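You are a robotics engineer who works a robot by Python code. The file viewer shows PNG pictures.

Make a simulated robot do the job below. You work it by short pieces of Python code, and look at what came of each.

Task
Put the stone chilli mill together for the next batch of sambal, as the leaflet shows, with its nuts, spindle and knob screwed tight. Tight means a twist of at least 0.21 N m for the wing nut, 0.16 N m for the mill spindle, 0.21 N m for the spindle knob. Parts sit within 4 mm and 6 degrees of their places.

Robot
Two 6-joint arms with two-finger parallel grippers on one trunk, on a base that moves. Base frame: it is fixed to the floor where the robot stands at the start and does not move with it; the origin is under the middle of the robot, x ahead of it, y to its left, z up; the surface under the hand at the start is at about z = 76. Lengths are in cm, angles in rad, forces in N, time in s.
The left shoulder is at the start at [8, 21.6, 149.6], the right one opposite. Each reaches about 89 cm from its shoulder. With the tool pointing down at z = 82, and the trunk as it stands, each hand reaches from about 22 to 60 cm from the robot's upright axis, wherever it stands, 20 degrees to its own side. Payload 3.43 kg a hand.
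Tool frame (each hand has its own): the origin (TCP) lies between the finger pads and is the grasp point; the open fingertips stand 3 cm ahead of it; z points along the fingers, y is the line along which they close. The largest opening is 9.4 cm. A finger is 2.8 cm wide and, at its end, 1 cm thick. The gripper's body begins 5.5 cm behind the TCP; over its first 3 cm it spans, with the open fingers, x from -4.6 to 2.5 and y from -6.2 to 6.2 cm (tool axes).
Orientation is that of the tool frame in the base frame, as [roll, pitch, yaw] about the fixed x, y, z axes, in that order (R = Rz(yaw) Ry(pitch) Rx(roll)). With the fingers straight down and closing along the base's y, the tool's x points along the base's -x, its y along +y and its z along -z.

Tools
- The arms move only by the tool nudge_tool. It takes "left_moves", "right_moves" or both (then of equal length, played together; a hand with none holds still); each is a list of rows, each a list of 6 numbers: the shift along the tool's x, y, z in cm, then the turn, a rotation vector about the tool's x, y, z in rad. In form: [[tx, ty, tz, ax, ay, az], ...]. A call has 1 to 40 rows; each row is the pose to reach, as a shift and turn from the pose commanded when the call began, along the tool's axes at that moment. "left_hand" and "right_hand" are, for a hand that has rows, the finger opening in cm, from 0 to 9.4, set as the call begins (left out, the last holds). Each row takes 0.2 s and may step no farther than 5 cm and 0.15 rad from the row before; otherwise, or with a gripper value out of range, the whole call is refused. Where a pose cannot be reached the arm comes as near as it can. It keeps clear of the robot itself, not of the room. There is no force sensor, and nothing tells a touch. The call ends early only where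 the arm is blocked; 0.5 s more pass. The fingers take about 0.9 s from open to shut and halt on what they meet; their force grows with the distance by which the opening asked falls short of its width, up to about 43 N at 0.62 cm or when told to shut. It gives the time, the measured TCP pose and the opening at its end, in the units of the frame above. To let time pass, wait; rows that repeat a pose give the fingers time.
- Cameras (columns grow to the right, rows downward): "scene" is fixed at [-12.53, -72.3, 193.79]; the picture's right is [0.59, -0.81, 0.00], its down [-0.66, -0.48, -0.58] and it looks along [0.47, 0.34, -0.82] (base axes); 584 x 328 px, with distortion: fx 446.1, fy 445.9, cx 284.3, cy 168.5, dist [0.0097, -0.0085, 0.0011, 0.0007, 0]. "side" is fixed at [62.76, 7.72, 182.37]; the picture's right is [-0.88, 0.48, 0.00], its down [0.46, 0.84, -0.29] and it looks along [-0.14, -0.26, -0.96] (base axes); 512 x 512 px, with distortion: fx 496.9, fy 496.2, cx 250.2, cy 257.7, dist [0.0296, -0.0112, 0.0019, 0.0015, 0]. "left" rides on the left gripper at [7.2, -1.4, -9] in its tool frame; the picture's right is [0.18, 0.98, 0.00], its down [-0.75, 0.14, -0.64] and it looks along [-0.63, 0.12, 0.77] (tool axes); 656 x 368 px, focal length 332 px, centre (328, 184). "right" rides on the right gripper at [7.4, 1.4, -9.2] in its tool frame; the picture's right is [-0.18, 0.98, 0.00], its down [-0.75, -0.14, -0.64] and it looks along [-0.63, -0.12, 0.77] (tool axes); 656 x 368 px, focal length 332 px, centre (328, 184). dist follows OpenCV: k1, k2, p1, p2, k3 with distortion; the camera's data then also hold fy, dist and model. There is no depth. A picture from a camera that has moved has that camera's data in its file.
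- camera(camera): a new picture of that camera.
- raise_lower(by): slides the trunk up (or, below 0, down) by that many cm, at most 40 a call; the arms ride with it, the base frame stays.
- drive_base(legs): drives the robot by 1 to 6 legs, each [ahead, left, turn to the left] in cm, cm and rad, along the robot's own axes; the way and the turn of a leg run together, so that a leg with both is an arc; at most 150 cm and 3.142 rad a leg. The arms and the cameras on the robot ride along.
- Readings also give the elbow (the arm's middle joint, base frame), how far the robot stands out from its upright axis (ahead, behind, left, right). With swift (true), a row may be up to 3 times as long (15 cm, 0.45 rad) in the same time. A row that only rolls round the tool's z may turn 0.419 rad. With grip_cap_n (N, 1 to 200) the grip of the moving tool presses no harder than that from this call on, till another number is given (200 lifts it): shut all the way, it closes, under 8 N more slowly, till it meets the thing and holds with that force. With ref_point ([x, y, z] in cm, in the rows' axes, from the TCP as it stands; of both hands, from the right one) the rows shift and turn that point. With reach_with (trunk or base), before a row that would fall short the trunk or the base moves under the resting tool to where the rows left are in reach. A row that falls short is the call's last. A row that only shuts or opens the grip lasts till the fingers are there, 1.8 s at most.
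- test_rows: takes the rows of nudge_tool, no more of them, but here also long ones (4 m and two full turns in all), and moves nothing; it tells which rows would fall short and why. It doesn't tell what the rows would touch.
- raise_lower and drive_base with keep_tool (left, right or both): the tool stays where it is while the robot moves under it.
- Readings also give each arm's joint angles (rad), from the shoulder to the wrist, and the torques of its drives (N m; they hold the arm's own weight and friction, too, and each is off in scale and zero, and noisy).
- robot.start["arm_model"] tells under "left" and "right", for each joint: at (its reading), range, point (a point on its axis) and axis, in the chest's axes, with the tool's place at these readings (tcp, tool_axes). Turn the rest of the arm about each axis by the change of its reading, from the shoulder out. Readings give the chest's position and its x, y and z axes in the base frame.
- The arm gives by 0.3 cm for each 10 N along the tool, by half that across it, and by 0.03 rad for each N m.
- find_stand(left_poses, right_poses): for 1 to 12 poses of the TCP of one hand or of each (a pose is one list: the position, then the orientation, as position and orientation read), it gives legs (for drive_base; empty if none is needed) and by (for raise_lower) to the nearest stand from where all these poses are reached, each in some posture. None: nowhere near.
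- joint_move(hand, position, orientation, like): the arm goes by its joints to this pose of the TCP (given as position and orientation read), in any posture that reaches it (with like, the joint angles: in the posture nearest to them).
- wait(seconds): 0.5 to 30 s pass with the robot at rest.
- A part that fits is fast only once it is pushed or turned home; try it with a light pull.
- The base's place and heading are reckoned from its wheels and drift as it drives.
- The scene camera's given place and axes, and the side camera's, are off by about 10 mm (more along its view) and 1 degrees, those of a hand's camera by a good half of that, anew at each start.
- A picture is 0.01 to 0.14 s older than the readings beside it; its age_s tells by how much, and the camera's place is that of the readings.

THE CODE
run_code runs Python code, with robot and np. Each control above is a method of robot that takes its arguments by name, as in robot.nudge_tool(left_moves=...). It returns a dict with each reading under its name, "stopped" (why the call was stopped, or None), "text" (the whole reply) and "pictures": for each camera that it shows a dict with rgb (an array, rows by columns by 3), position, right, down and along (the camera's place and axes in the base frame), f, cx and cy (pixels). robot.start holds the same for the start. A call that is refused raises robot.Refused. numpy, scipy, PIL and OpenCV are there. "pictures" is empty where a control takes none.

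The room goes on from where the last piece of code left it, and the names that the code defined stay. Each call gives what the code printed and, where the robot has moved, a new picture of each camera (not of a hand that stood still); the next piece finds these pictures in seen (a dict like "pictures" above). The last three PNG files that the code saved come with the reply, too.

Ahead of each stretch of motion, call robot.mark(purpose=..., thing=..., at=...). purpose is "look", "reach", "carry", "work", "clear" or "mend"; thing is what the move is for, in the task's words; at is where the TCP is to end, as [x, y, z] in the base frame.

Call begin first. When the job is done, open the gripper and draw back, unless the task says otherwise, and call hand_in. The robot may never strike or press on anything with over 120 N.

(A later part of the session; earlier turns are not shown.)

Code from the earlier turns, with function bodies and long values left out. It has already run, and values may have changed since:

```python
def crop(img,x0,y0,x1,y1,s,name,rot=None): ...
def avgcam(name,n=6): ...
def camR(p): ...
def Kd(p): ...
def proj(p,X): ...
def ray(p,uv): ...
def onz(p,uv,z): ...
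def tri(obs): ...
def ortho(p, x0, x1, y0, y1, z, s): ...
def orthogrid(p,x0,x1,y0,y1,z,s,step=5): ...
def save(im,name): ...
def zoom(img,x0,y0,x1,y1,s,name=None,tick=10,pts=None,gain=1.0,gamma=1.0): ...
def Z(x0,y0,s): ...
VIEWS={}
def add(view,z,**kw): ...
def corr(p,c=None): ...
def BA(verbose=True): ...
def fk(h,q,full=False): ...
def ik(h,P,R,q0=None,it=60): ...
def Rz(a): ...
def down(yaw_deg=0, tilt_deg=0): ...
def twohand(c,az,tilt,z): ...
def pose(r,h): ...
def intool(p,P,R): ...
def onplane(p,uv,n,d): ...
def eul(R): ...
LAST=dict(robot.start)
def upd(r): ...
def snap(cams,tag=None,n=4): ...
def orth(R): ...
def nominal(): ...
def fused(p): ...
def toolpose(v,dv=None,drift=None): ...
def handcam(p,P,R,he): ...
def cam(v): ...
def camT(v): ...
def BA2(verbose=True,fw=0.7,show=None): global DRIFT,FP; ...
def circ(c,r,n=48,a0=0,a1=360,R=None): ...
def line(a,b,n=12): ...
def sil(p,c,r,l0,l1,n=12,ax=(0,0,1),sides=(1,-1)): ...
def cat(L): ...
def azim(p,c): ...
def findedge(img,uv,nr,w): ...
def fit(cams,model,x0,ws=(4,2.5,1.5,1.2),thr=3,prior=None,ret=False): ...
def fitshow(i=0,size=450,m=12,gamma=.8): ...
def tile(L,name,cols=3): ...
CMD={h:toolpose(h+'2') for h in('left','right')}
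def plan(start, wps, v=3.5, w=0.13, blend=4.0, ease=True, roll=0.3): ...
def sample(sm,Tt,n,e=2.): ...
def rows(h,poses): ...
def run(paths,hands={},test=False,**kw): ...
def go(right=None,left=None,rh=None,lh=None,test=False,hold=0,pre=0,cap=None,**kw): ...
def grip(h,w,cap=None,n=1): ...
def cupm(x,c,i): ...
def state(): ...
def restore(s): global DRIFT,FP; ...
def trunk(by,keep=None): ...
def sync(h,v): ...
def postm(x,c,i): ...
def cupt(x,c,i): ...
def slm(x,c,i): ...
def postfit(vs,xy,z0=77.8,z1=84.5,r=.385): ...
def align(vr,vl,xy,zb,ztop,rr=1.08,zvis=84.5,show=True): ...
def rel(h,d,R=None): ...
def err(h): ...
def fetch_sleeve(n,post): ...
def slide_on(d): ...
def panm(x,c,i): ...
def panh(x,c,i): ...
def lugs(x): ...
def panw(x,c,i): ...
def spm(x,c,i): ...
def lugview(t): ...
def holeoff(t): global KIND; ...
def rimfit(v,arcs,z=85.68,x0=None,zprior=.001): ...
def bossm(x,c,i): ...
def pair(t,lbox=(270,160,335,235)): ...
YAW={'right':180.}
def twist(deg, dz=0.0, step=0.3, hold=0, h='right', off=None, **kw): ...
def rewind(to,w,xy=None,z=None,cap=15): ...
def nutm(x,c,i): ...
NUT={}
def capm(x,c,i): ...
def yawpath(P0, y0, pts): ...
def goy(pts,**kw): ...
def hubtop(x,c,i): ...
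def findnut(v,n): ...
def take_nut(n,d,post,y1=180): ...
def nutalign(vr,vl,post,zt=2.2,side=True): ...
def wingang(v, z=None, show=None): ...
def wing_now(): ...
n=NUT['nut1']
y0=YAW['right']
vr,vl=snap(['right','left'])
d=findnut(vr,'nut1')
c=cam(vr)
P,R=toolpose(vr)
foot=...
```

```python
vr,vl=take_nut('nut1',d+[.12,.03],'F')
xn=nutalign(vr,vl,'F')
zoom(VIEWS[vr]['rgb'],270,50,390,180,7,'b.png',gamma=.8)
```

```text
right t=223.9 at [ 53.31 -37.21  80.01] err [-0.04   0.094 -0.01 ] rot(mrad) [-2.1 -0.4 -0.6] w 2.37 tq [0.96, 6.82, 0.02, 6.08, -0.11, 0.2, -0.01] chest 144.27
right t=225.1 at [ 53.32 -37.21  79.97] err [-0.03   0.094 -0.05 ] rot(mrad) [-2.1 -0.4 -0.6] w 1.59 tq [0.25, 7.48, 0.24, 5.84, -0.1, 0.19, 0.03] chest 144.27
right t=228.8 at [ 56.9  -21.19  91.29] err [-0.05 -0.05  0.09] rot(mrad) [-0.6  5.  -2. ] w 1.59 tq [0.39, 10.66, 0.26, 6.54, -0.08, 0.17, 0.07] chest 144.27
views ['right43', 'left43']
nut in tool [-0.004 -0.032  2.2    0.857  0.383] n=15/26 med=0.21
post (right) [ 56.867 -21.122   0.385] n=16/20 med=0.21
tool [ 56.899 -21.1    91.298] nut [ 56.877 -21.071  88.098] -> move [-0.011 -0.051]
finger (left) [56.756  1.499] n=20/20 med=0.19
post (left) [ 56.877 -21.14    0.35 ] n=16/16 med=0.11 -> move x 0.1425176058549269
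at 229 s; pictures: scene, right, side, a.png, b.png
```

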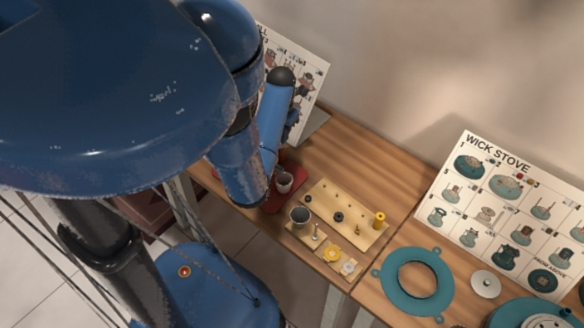

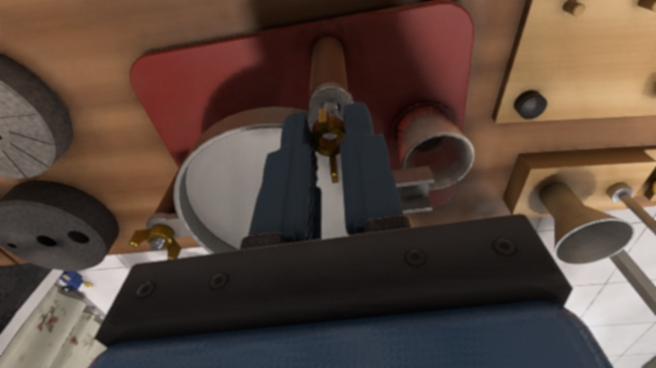

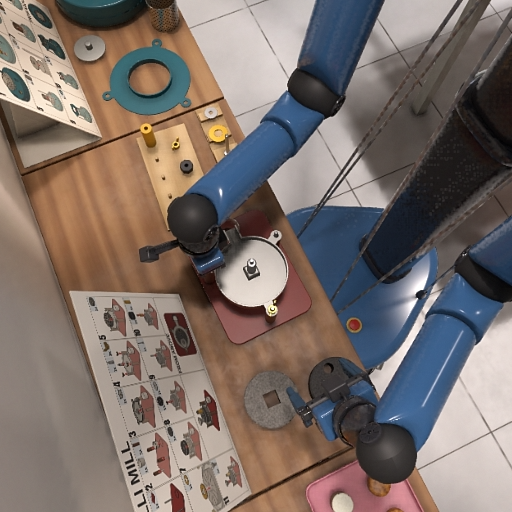

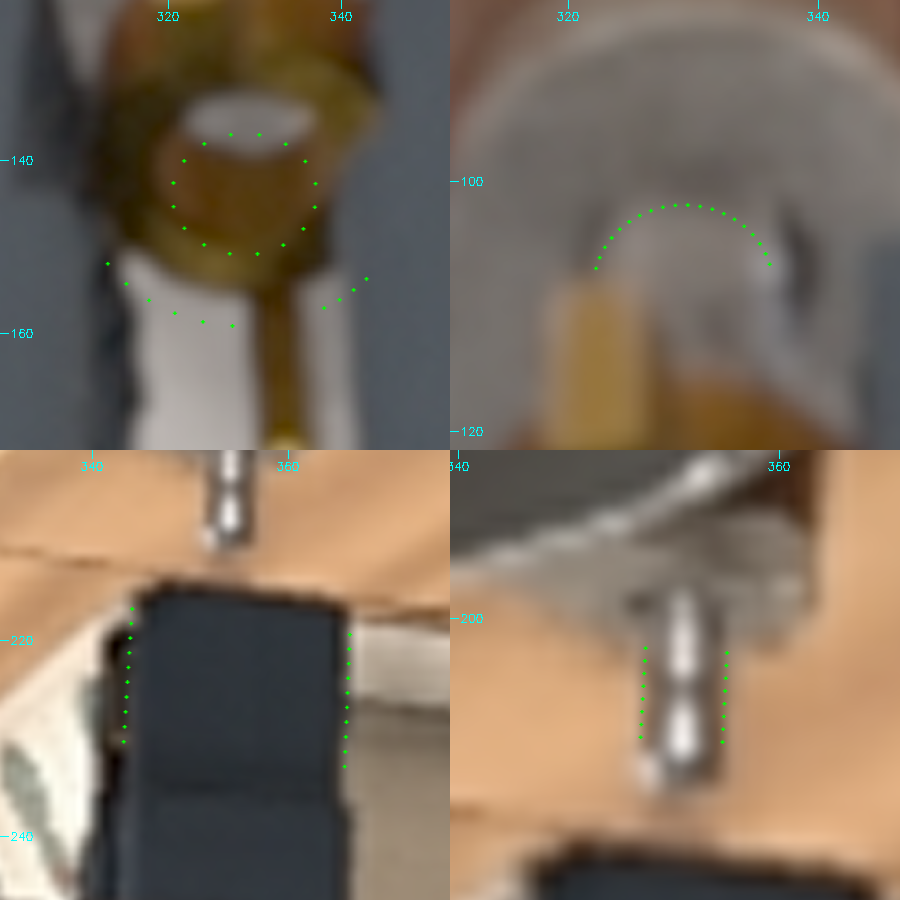

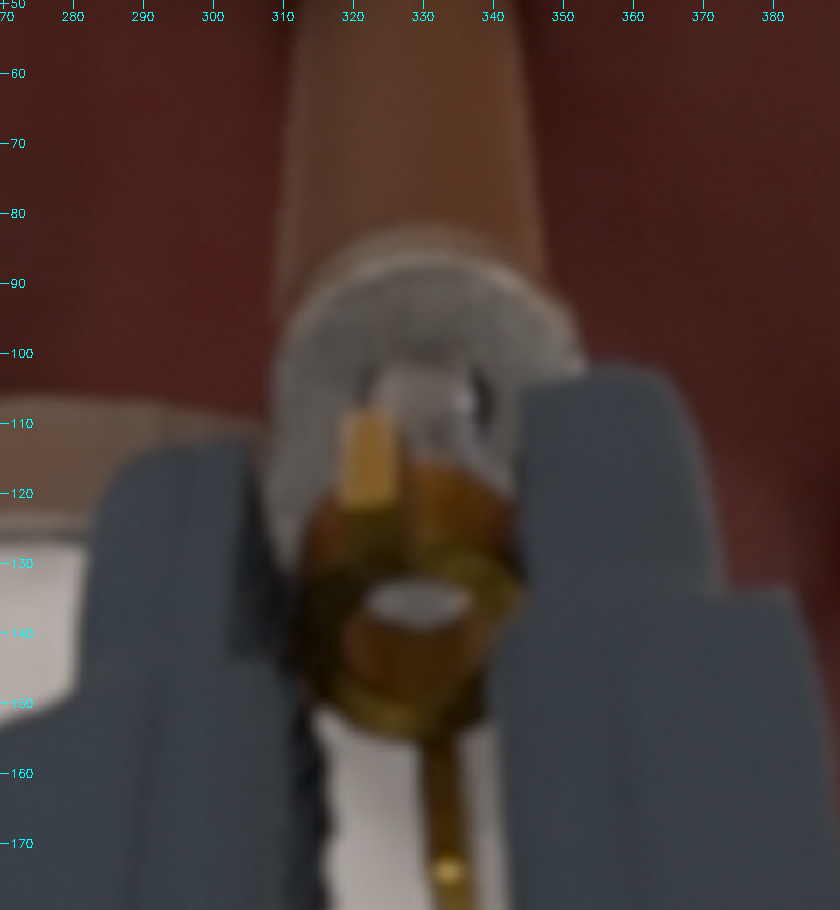

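```python
go(right=[rel('right',[-.18,-.04,-.4]),rel('right',[-.18,-.04,-1.5])],v=.35,blend=.1)
if err('right')[2]<.25: go(right=[rel('right',[0,0,-.7])],v=.3)
snap(['right','left']); pair('44',(320,170,385,245)); print(toolpose('right44')[0])
```

```text
right t=230.5 at [ 56.82 -21.21  89.81] err [ 0.05 -0.03  0.11] rot(mrad) [ 1.6  3.  -2. ] w 1.59 tq [1.03, 9.64, 0.41, 6.7, -0.11, -0.41, 0.0] chest 144.27
right t=231.7 at [ 56.68 -21.07  89.06] err [-0.09  0.11  0.06] rot(mrad) [ 1.6  3.  -2. ] w 1.59 tq [1.09, 8.65, 0.05, 6.1, -0.22, -0.5, 0.05] chest 144.27
views ['right44', 'left44']
[ 56.717 -21.068  89.052]
at 232 s; pictures: scene, right, side, a.png
```

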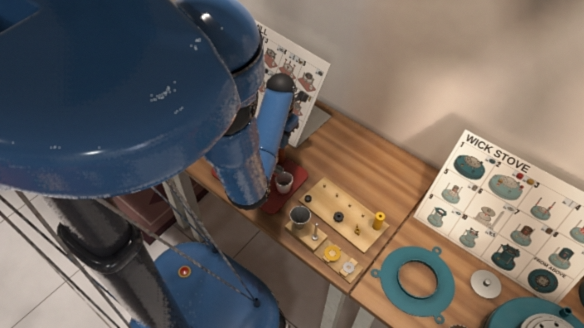

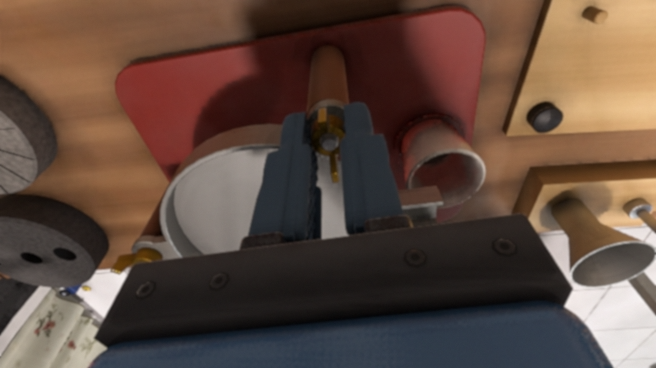

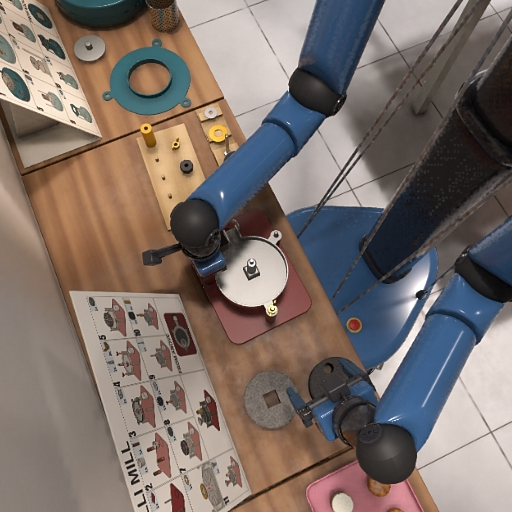

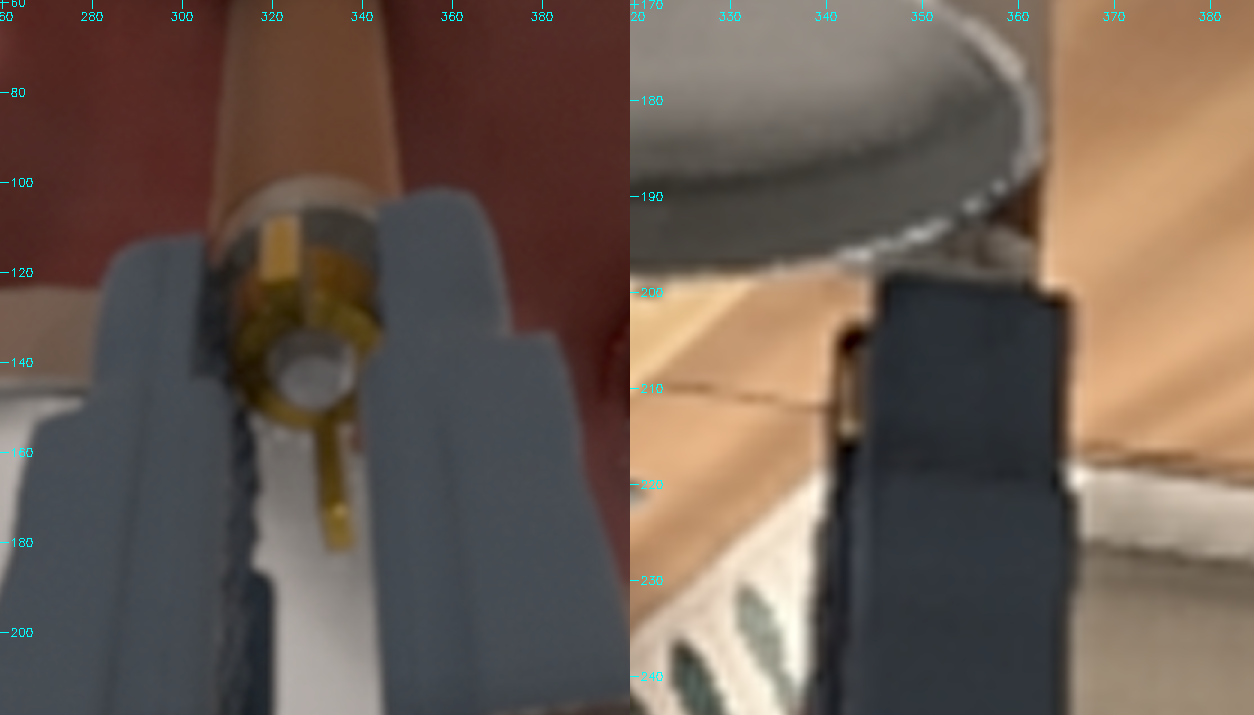

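```python
robot.mark(purpose='work',thing='wing nut',at=[56.95,-21.14,88.9])
OFF=[.2,0,0]; ctr=(CMD['right'][0]+CMD['right'][1]@OFF)[:2]; print(ctr)
r=twist(-326,-.25,off=OFF,step=.36); print('   wing',wing_now())
for k in range(2):
    rewind(192,4.0,xy=ctr,z=89.05-.08*k,cap=12); print('   wing',wing_now())
    r=twist(-338,-.11,step=.38); print('   wing',wing_now())
    if r['right_joint torques'][6]>.17: break
snap(['right','left']); pair('45',(320,170,385,245)); print(toolpose('right45')[0])
```

```text
[ 56.97 -21.18]
right t=235.5 at [ 56.81 -21.16  88.97] err [0.006 0.132 0.22 ] rot(mrad) [-1.3 -0.9  0.6] w 1.59 tq [0.22, 9.85, 0.31, 5.08, -0.34, -0.01, -0.01] chest 144.27
   yaw -146 j7 2.948
   wing 2
right t=236.2 at [ 56.85 -21.31  88.8 ] err [ 0.046 -0.018  0.05 ] rot(mrad) [-1.9 -0.1 -1.4] w 4.01 tq [0.39, 10.43, 0.33, 6.45, -0.05, 0.08, 0.04] chest 144.26
right t=239.9 at [ 56.9  -21.18  89.26] err [-0.07  0.    0.21] rot(mrad) [ 1.  -1.8 -0.4] w 4.01 tq [0.48, 11.1, -0.02, 6.1, -0.03, 0.22, 0.07] chest 144.27
right t=242.0 at [ 56.92 -21.13  89.22] err [-0.05  0.05  0.17] rot(mrad) [ 0.6  0.1 -0.4] w 1.56 tq [0.28, 10.56, 0.12, 6.28, -0.19, 0.09, 0.07] chest 144.27
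   wing 18
right t=246.4 at [ 57.   -21.19  89.02] err [ 0.03 -0.01  0.08] rot(mrad) [0.2 6.2 2.6] w 1.56 tq [0.26, 12.76, 0.28, 7.95, -0.27, -0.03, 0.01] chest 144.26
   yaw -146 j7 2.944
   wing 18
right t=248.0 at [ 56.99 -21.23  89.04] err [ 0.02 -0.05  0.1 ] rot(mrad) [4.4 1.7 1.6] w 4.04 tq [0.25, 11.64, 0.32, 6.3, -0.03, 0.13, 0.06] chest 144.27
right t=251.7 at [ 56.97 -21.18  89.02] err [-0.    0.    0.05] rot(mrad) [-0.4 -1.1  0.6] w 4.04 tq [0.48, 10.62, 0.33, 6.25, -0.12, 0.08, 0.08] chest 144.27
right t=254.0 at [ 56.98 -21.17  89.01] err [0.01 0.01 0.04] rot(mrad) [ 1.  -1.8  4.6] w 1.53 tq [-0.04, 10.4, 0.14, 5.76, -0.14, -0.05, 0.01] chest 144.27
   wing 18
right t=257.8 at [ 56.97 -21.17  88.99] err [-0.    0.01  0.13] rot(mrad) [1.3 4.5 0.6] w 1.53 tq [0.47, 11.59, 0.24, 6.07, -0.08, 0.19, 0.06] chest 144.28
   yaw -146 j7 2.948
   wing 18
views ['right45', 'left45']
[ 56.995 -21.135  89.031]
at 258 s; pictures: scene, right, side, a.png
```

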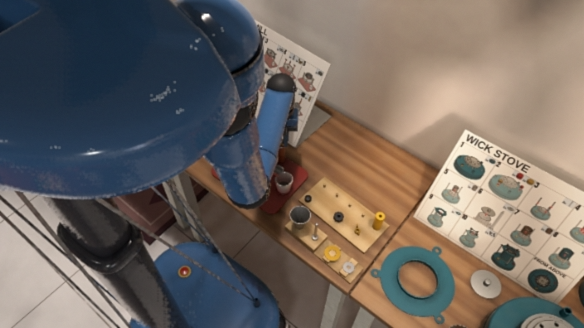

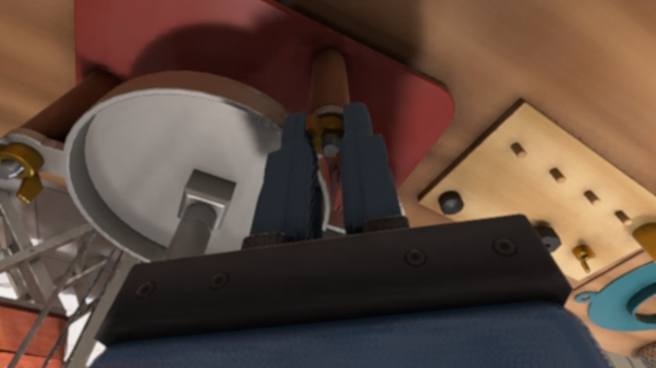

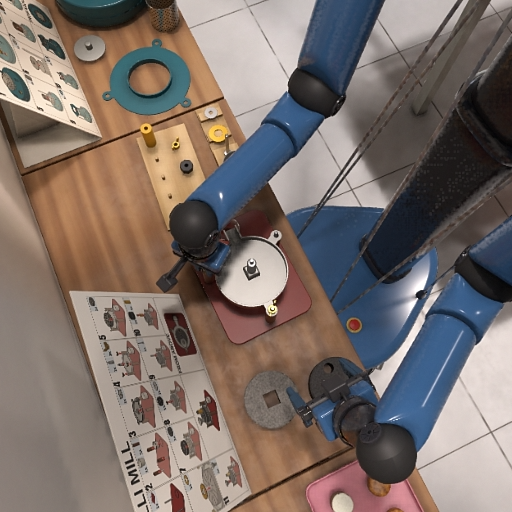

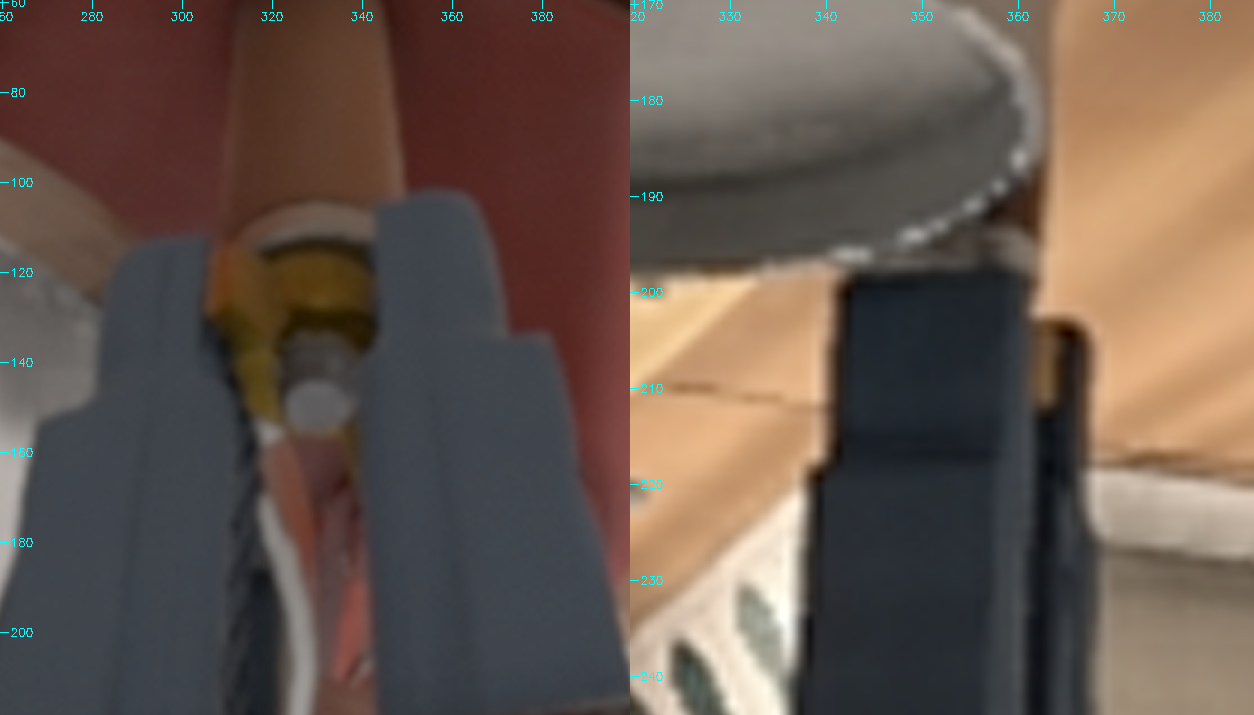

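```python
def tighten(first,ymin,target=.34,dz=-.02):
    dg=first; prev=0
    while YAW['right']-dg>=ymin-1e-6:
        r=twist(-dg,dz*dg/60,step=.3 if dg>40 else .2); t=r['right_joint torques'][6]
        if (t>=target and prev>.2) or t>target+.07 or r['right_gripper_width']>W0+.25: return True
        prev=t; dg=min(50 if t<.17 else 25,YAW['right']-ymin)
        if dg<5: break
    return False
rewind(192,4.0,xy=ctr,z=88.9,cap=16); W0=LAST['right_gripper_width']
print(tighten(120,-146),wing_now())
snap(['right','left']); pair('46',(320,170,385,245))
```

```text
right t=258.9 at [ 56.79 -21.13  88.96] err [-0.18  0.05  0.1 ] rot(mrad) [1.3 4.5 0.6] w 4.04 tq [0.45, 10.16, -0.18, 6.16, -0.08, 0.15, 0.03] chest 144.27
right t=262.7 at [ 56.79 -21.11  88.98] err [-0.18  0.07  0.08] rot(mrad) [ 0.1 -3.1  6.6] w 4.04 tq [0.62, 10.44, 0.29, 6.48, -0.1, 0.18, 0.01] chest 144.27
right t=265.4 at [ 56.71 -21.16  89.03] err [-0.26  0.02  0.13] rot(mrad) [-2.2  2.6  2.6] w 1.52 tq [0.02, 10.75, 0.04, 6.46, -0.03, 0.39, 0.02] chest 144.27
right t=267.4 at [ 56.93 -20.98  88.94] err [-0.04  0.2   0.08] rot(mrad) [-0.2 -0.6  6. ] w 1.54 tq [2.32, 8.92, 0.23, 4.87, -0.55, -0.72, 0.38] chest 144.28
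   yaw 72 j7 -0.86
right t=268.5 at [ 56.97 -21.    88.93] err [-0.     0.18   0.078] rot(mrad) [ 2.6 -1.6 13.3] w 1.6 tq [2.5, 7.96, 0.21, 4.84, -0.31, -1.13, 0.37] chest 144.27
   yaw 47 j7 -0.429
True 16
views ['right46', 'left46']
at 269 s; pictures: scene, right, side, a.png
```

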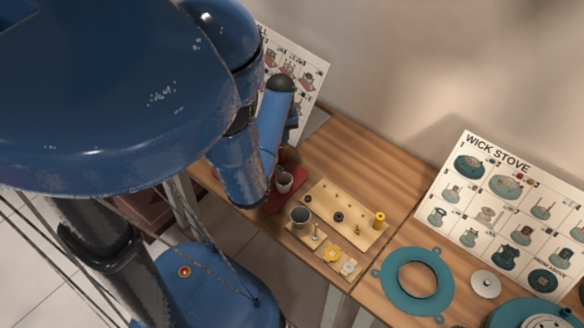

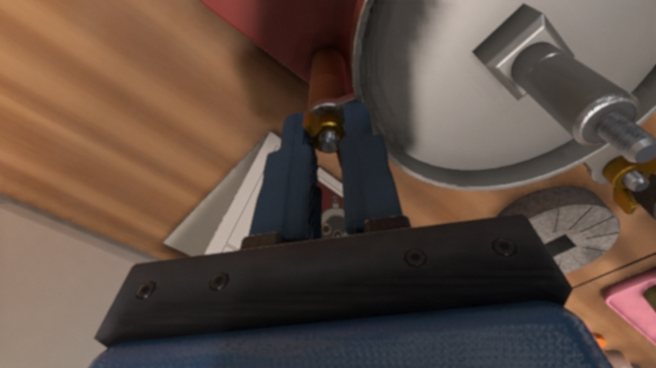

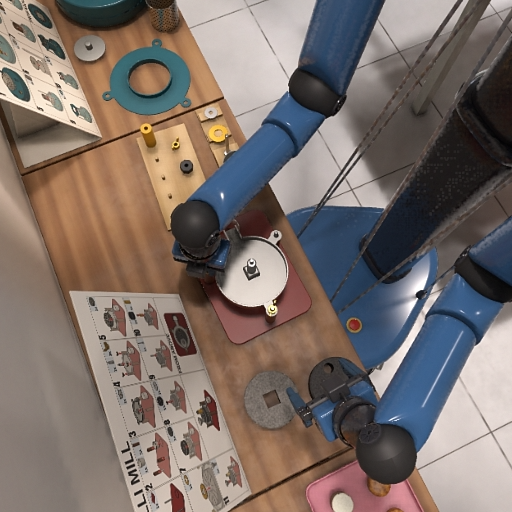

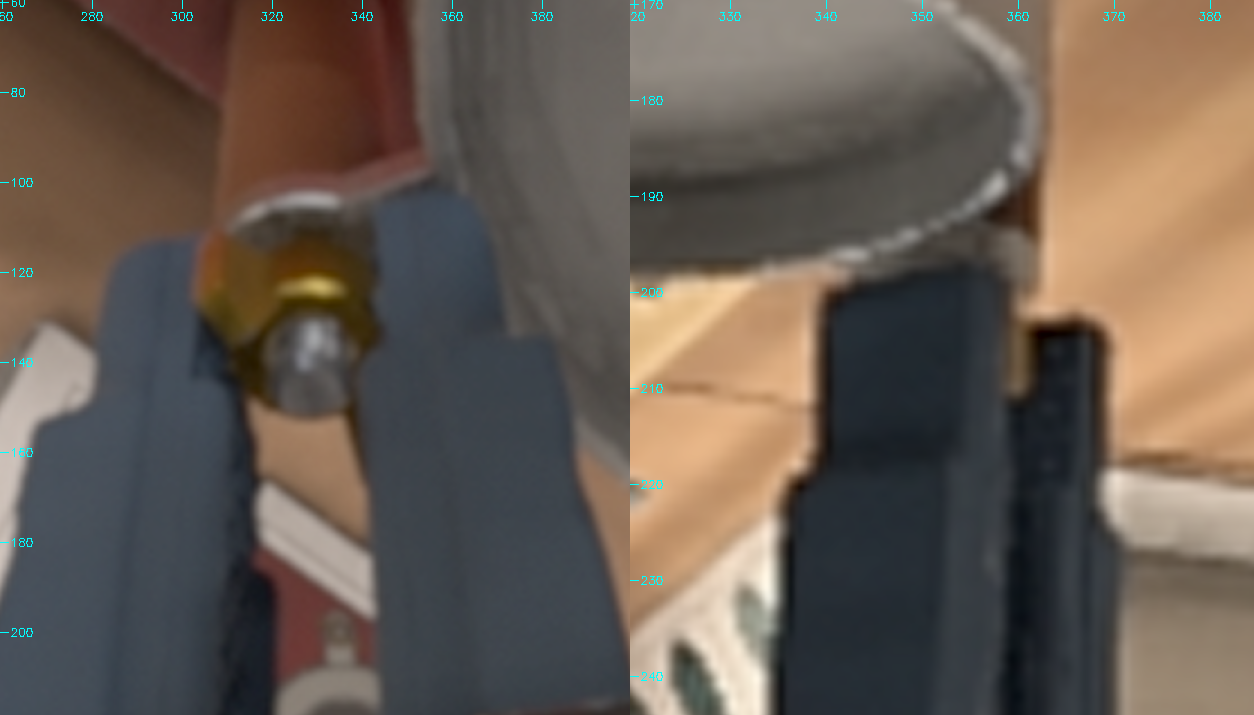

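```python
P=CMD['right'][0]; n=NUT['nut3']; y0=YAW['right']
robot.mark(purpose='clear',thing='wing nut',at=[P[0],P[1],93])
grip('right',2.6,cap=200)
robot.mark(purpose='reach',thing='wing nut',at=[n[0],n[1],80.05])
goy([([P[0],P[1],92.8],y0,2.5),([n[0],n[1],91],n[2]),([n[0],n[1],84],n[2],2.2)],blend=1.5,w=.14)
vr,vl=snap(['right','left'])
d=findnut(vr,'nut3'); print(d)
zoom(VIEWS[vl]['rgb'],225,110,385,245,7,'c.png',gamma=.8)
```

```text
right t=269.5 at [ 56.86 -21.17  88.82] err [-0.11   0.01  -0.032] rot(mrad) [-1.1  0.2 -1.7] w 2.6 tq [0.26, 11.06, 0.14, 5.72, -0.05, -0.02, 0.02] chest 144.27
right t=273.3 at [ 49.3  -53.78  84.11] err [-0.066  0.046  0.11 ] rot(mrad) [-3.3 -0.1  2.4] w 2.6 tq [0.12, 7.15, 0.23, 6.38, -0.1, 0.01, -0.01] chest 144.27
views ['right47', 'left47']
nut3 [ 49.293 -53.959  77.92    0.821   0.446] n=32/34 med=0.30 tool [ 49.31  -53.767  84.158]
[-0.017 -0.192]
at 273 s; pictures: scene, right, side, b.png, c.png
```

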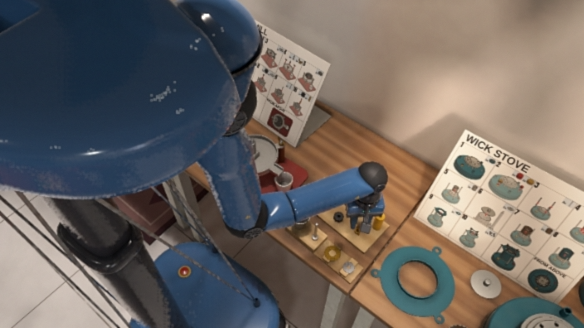

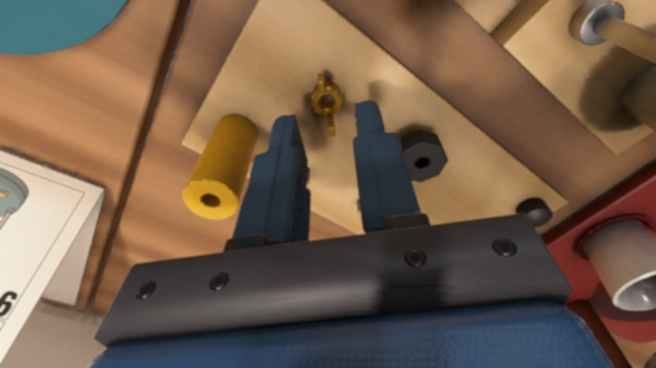

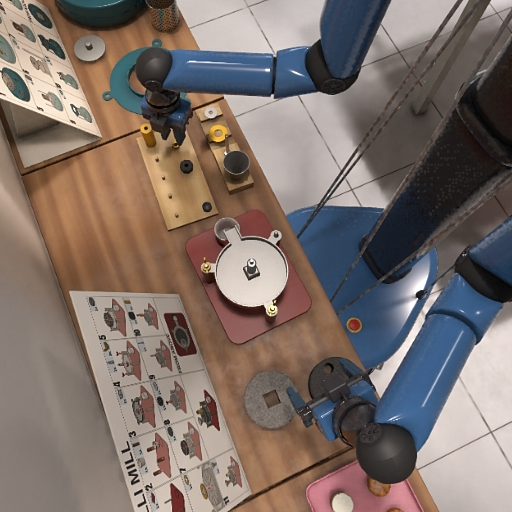

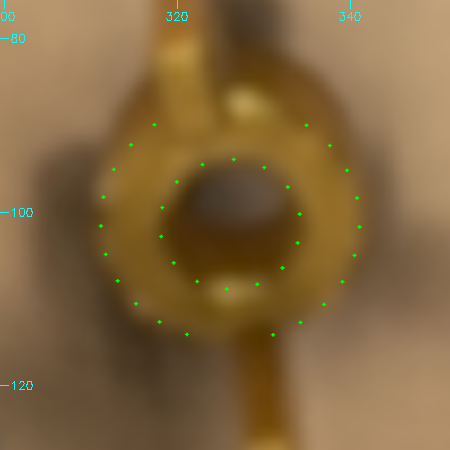

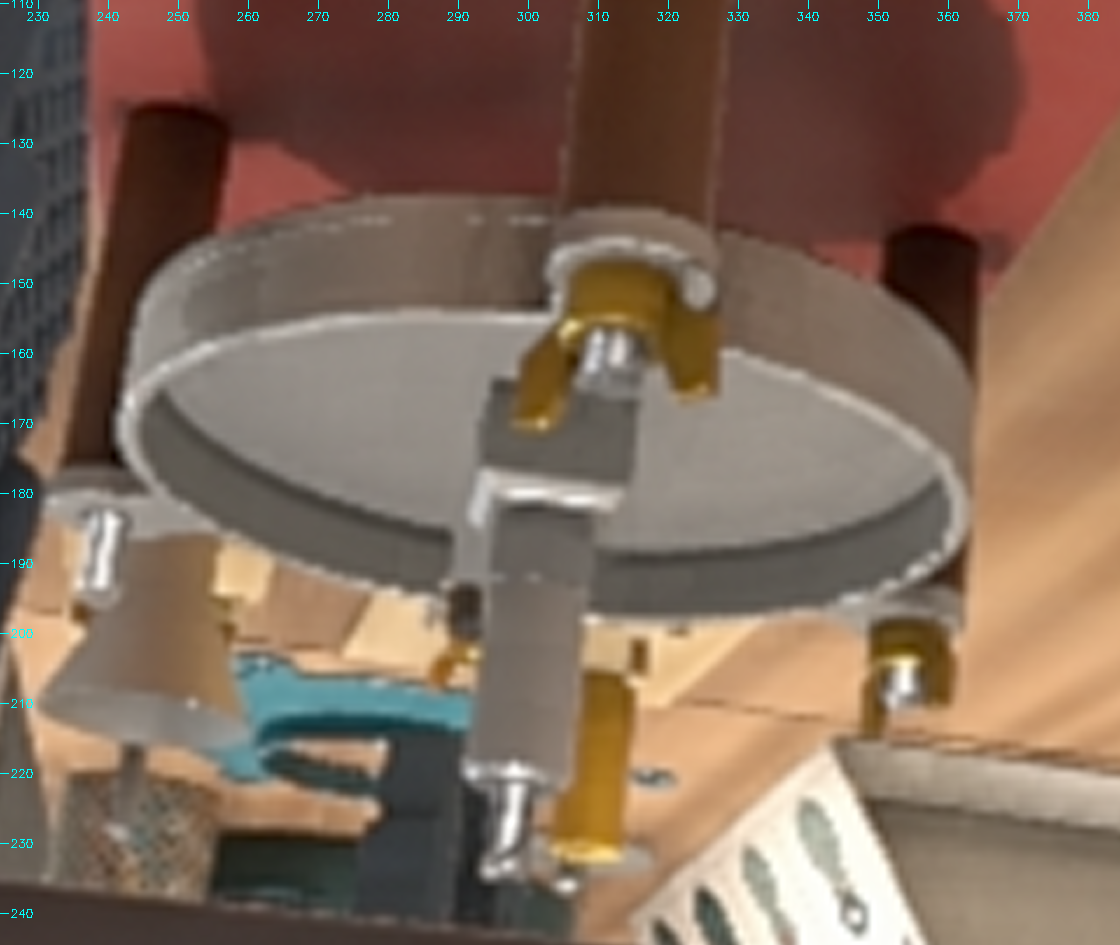

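```python
vr,vl=take_nut('nut3',d*.8,'N')
xn=nutalign(vr,vl,'N',zt=2.15)
zoom(VIEWS[vr]['rgb'],270,50,390,180,7,'b.png',gamma=.8)
```

```text
right t=274.7 at [ 49.43 -53.96  80.18] err [0.077 0.019 0.16 ] rot(mrad) [-3.3 -0.1  2.4] w 2.6 tq [0.94, 8.37, -0.01, 5.93, -0.09, 0.16, 0.01] chest 144.27
right t=275.9 at [ 49.37 -53.79  80.17] err [0.017 0.189 0.15 ] rot(mrad) [-3.3 -0.1  2.4] w 1.62 tq [0.47, 8.27, 0.28, 6.06, -0.07, 0.11, 0.04] chest 144.27
right t=280.6 at [ 41.31 -20.67  91.31] err [-0.06  0.08  0.11] rot(mrad) [-0.6 -2.   3. ] w 1.62 tq [0.04, 3.44, 0.28, 6.37, -0.08, 0.16, 0.04] chest 144.27
views ['right48', 'left48']
nut in tool [ 0.071 -0.016  2.15   0.78   0.451] n=22/26 med=0.20
post (right) [ 41.304 -20.646   0.385] n=19/20 med=0.31
tool [ 41.351 -20.644  91.374] nut [ 41.429 -20.631  88.174] -> move [-0.125 -0.014]
finger (left) [41.541  1.542] n=19/20 med=0.15
post (left) [ 41.396 -20.75    0.374] n=16/16 med=0.23 -> move x -0.22287637208059863
at 281 s; pictures: scene, right, side, a.png, b.png
```

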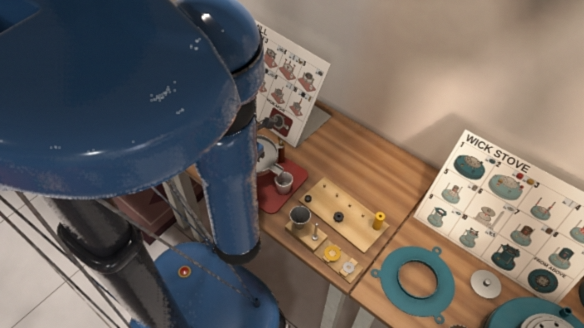

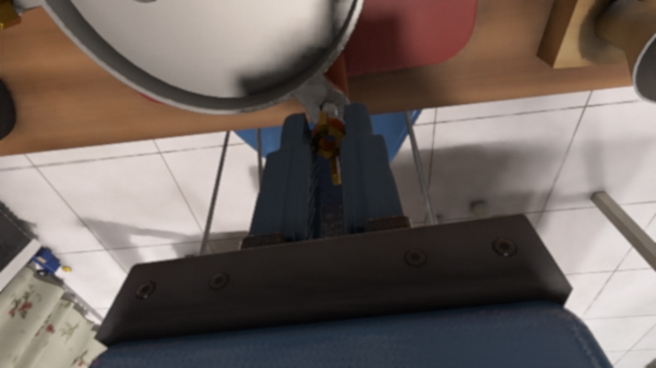

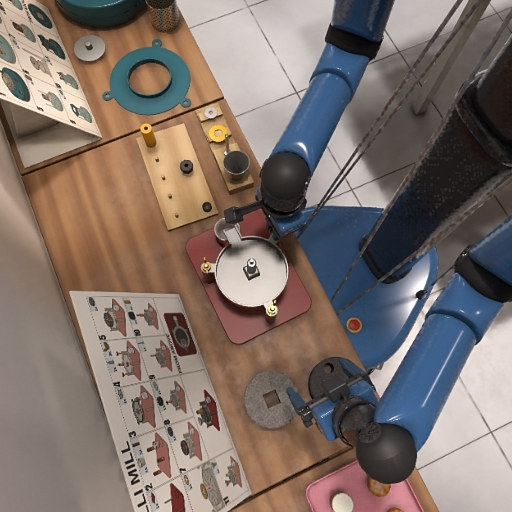

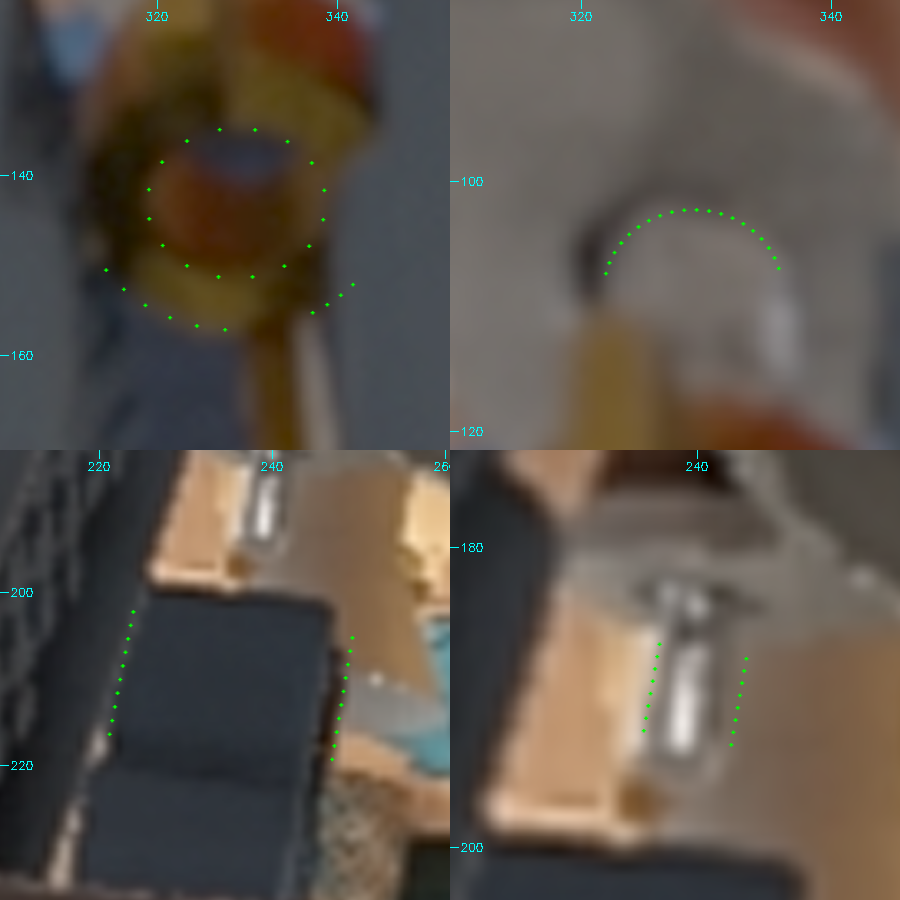

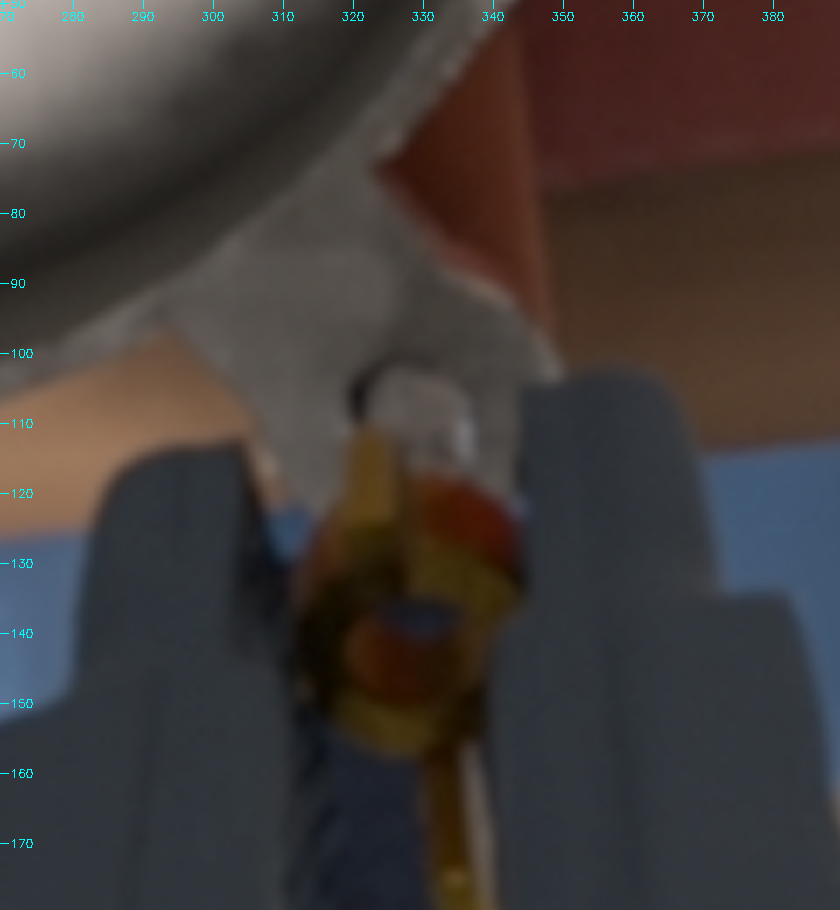

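```python
go(right=[rel('right',[-.06,-.015,-.4]),rel('right',[-.06,-.015,-1.5])],v=.35,blend=.1)
if err('right')[2]<.28: go(right=[rel('right',[0,0,-.6])],v=.3)
snap(['right','left']); pair('49',(205,150,270,225)); print(toolpose('right49')[0])
```

```text
right t=282.2 at [ 41.35 -20.7   89.75] err [0.04  0.065 0.05 ] rot(mrad) [-0.6 -4.   3. ] w 1.62 tq [0.3, 1.49, 0.47, 6.05, 0.02, -0.46, -0.04] chest 144.38
right t=283.3 at [ 41.27 -20.6   89.11] err [-0.04   0.165  0.01 ] rot(mrad) [ 1.6 -4.   3. ] w 1.63 tq [0.94, 1.82, 0.26, 6.28, -0.06, -0.8, 0.0] chest 144.38
views ['right49', 'left49']
[ 41.342 -20.622  89.171]
at 283 s; pictures: scene, right, side, a.png
```

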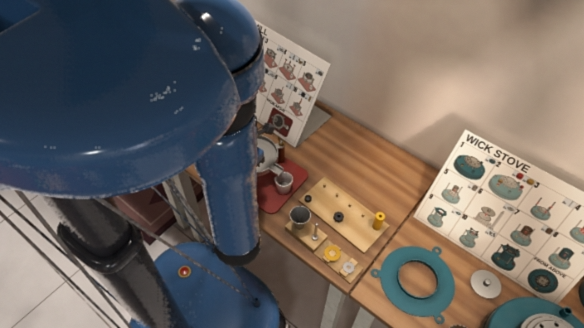

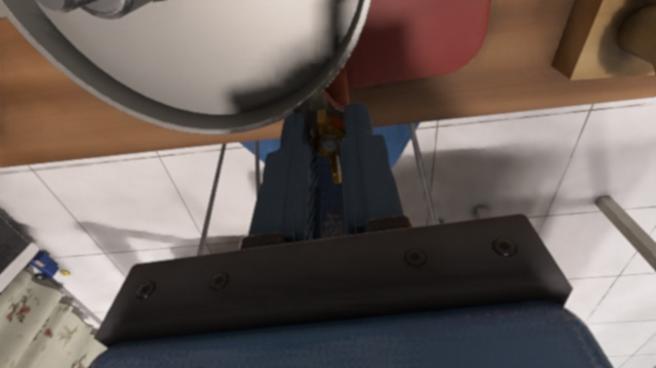

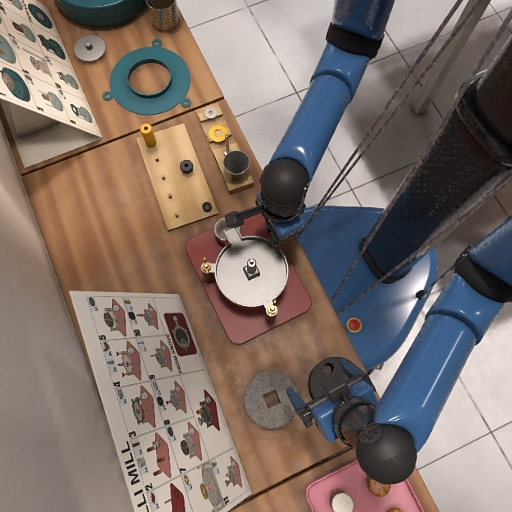

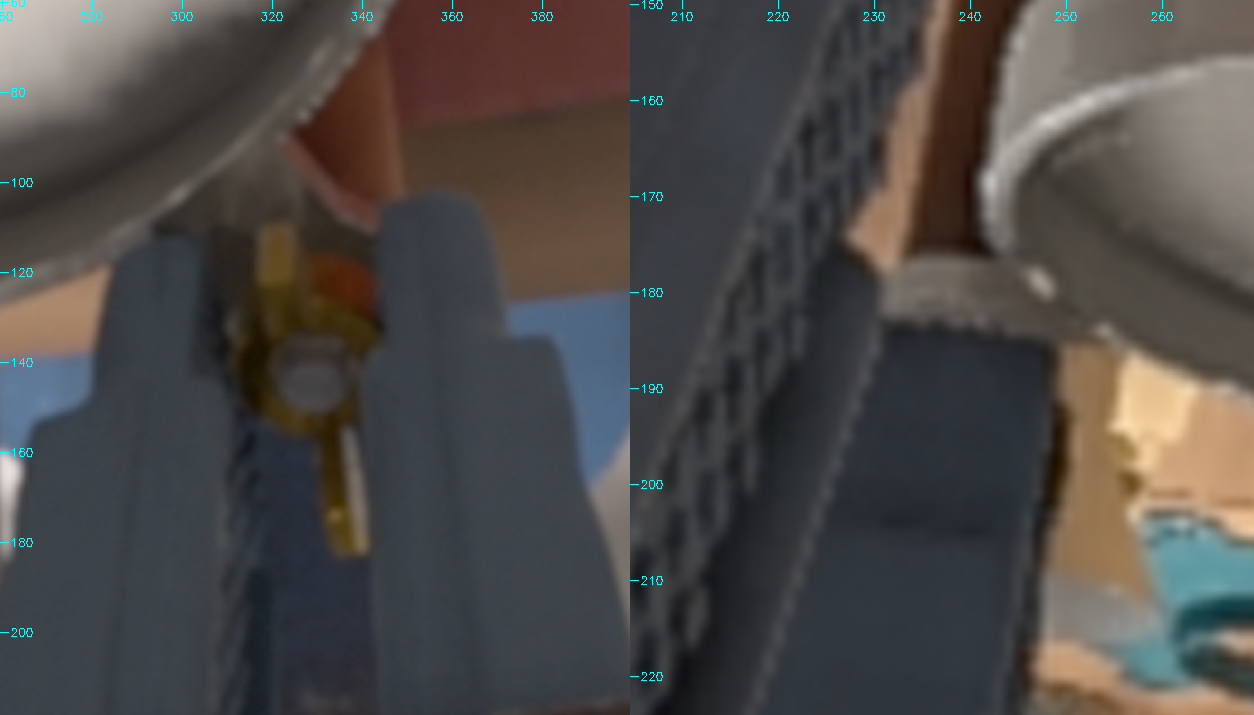

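```python
robot.mark(purpose='work',thing='wing nut',at=[41.4,-20.7,88.9])
OFF=[.1,0,0]; ctr=np.array([41.43,-20.72])
r=twist(-310,-.25,off=OFF,step=.36); print('   wing',wing_now())
for k in range(2):
    rewind(208,4.0,xy=ctr,z=89.05-.08*k,cap=12); print('   wing',wing_now())
    r=twist(-338,-.11,step=.38); print('   wing',wing_now())
    if r['right_joint torques'][6]>.17: break
snap(['right','left']); pair('50',(205,150,270,225)); print(toolpose('right50')[0])
```

```text
right t=287.1 at [ 41.33 -20.72  89.04] err [-0.016  0.122  0.19 ] rot(mrad) [ 5.  -3.4 -1.7] w 1.62 tq [1.0, 1.55, 0.11, 5.23, -0.03, -0.27, 0.0] chest 144.38
   yaw -130 j7 2.922
   wing 4
right t=287.9 at [ 41.26 -20.78  89.03] err [-0.086  0.062  0.18 ] rot(mrad) [-0.9  6.7  2.3] w 4.02 tq [0.15, 4.44, -0.08, 6.29, -0.02, -0.03, -0.02] chest 144.18
right t=291.5 at [ 41.44 -20.82  89.18] err [ 0.01 -0.1   0.13] rot(mrad) [-4.5 -3.5  2.3] w 4.02 tq [1.12, 4.24, 0.32, 6.25, -0.05, 0.09, 0.07] chest 144.18
right t=293.6 at [ 41.28 -20.75  89.22] err [-0.15 -0.03  0.17] rot(mrad) [-2.9  4.1  3.3] w 1.56 tq [-0.54, 3.38, 0.37, 6.62, 0.31, 0.28, 0.03] chest 144.18
   wing 18
right t=297.5 at [ 41.39 -20.84  89.05] err [-0.04 -0.12  0.11] rot(mrad) [ 0.9  2.6 -5.7] w 1.55 tq [0.27, 3.46, 0.36, 5.97, -0.12, 0.22, 0.03] chest 144.18
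   yaw -130 j7 2.925
   wing 20
right t=298.2 at [ 41.41 -20.84  89.02] err [-0.02 -0.12  0.08] rot(mrad) [0.3 1.9 3.3] w 4.03 tq [0.22, 3.76, 0.04, 6.33, -0.09, 0.17, 0.02] chest 144.18
right t=301.8 at [ 41.4  -20.63  89.12] err [-0.03  0.09  0.15] rot(mrad) [-6.3 -2.2  0.3] w 4.03 tq [0.26, 3.75, 0.47, 6.27, -0.13, 0.04, 0.04] chest 144.18
right t=304.1 at [ 41.45 -20.67  89.08] err [0.02 0.05 0.11] rot(mrad) [-2.3  1.   2.3] w 1.53 tq [-0.68, 4.97, 0.38, 6.88, 0.36, 0.05, 0.05] chest 144.36
   wing 18
right t=307.9 at [ 41.43 -20.66  88.79] err [ 0.    0.06 -0.07] rot(mrad) [ 4.2 -2.8 -4.7] w 1.53 tq [1.06, 3.13, 0.36, 6.78, -0.09, -0.54, 0.03] chest 144.34
   yaw -130 j7 2.927
   wing 20
views ['right50', 'left50']
[ 41.382 -20.635  88.823]
at 308 s; pictures: scene, right, side, a.png
```

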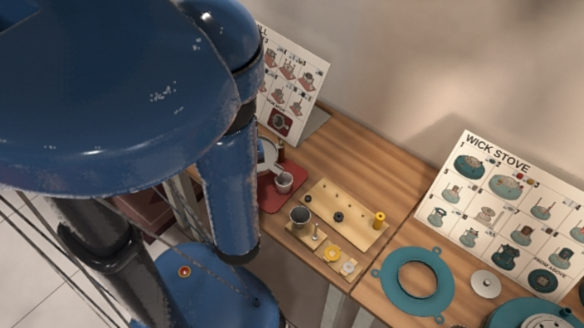

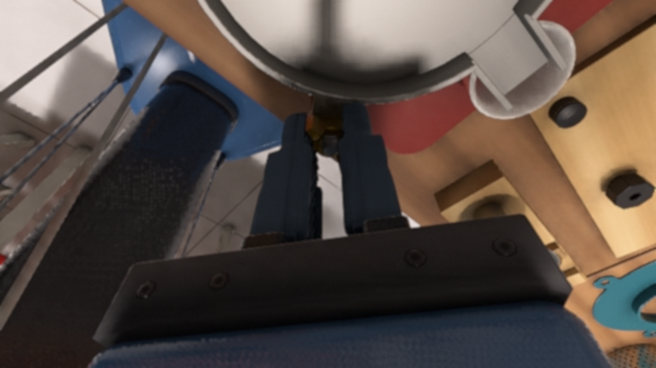

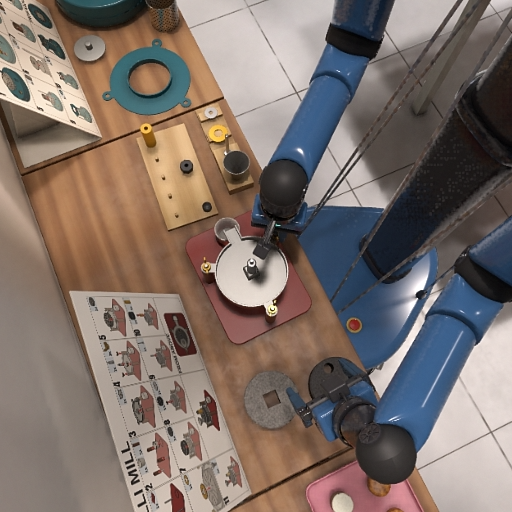

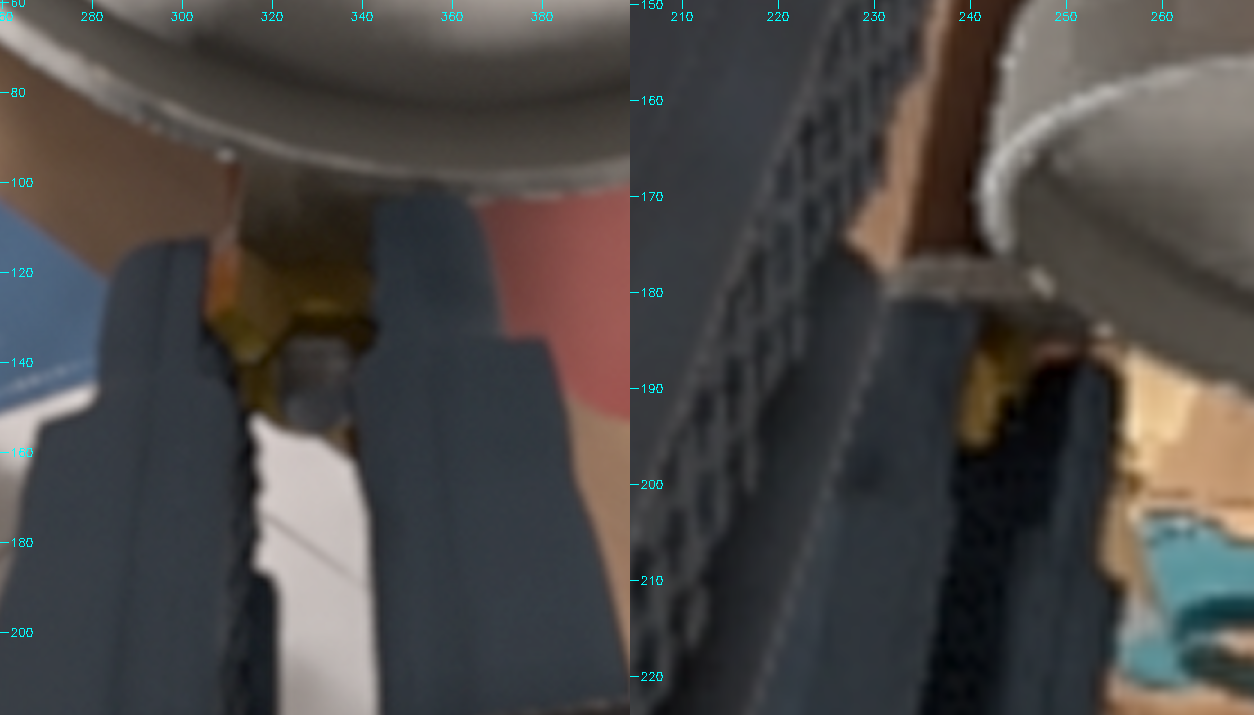

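```python
rewind(208,4.0,xy=ctr,z=88.98,cap=16); W0=LAST['right_gripper_width']
print(tighten(90,-130),wing_now())
snap(['right','left']); pair('51',(205,150,270,225))
```

```text
right t=308.8 at [ 41.32 -20.8   89.03] err [-0.11 -0.08  0.17] rot(mrad) [4.  0.1 1.3] w 4.04 tq [0.48, 3.97, 0.41, 6.24, -0.1, 0.18, 0.03] chest 144.34
right t=312.3 at [ 41.32 -20.69  88.97] err [-0.11  0.03 -0.01] rot(mrad) [-1.9  2.4  5.3] w 4.04 tq [0.03, 4.2, 0.5, 6.05, -0.06, 0.11, 0.01] chest 144.34
right t=315.0 at [ 41.4  -20.73  89.04] err [-0.03 -0.01  0.06] rot(mrad) [0.5 0.3 2.3] w 1.53 tq [0.2, 2.24, 0.3, 6.38, -0.17, -0.49, 0.02] chest 144.41
right t=317.2 at [ 41.39 -20.76  89.02] err [-0.04 -0.04  0.07] rot(mrad) [-4.3 -0.5  1.1] w 1.53 tq [0.76, 5.0, -0.09, 7.25, -0.09, 0.12, 0.05] chest 144.41
   yaw 118 j7 -1.407
right t=318.4 at [ 41.37 -20.76  89.01] err [-0.06  -0.04   0.077] rot(mrad) [-1.3  2.2 11.8] w 1.55 tq [0.85, 5.67, 0.15, 7.65, -0.13, 0.93, 0.36] chest 144.33
   yaw 68 j7 -0.545
right t=319.5 at [ 41.37 -20.76  89.01] err [-0.06  -0.04   0.085] rot(mrad) [-5.3  3.3 14.1] w 1.56 tq [0.69, 6.12, 0.39, 7.97, -0.19, 0.96, 0.4] chest 144.32
   yaw 43 j7 -0.108
True 20
views ['right51', 'left51']
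at 319 s; pictures: scene, right, side, a.png
```

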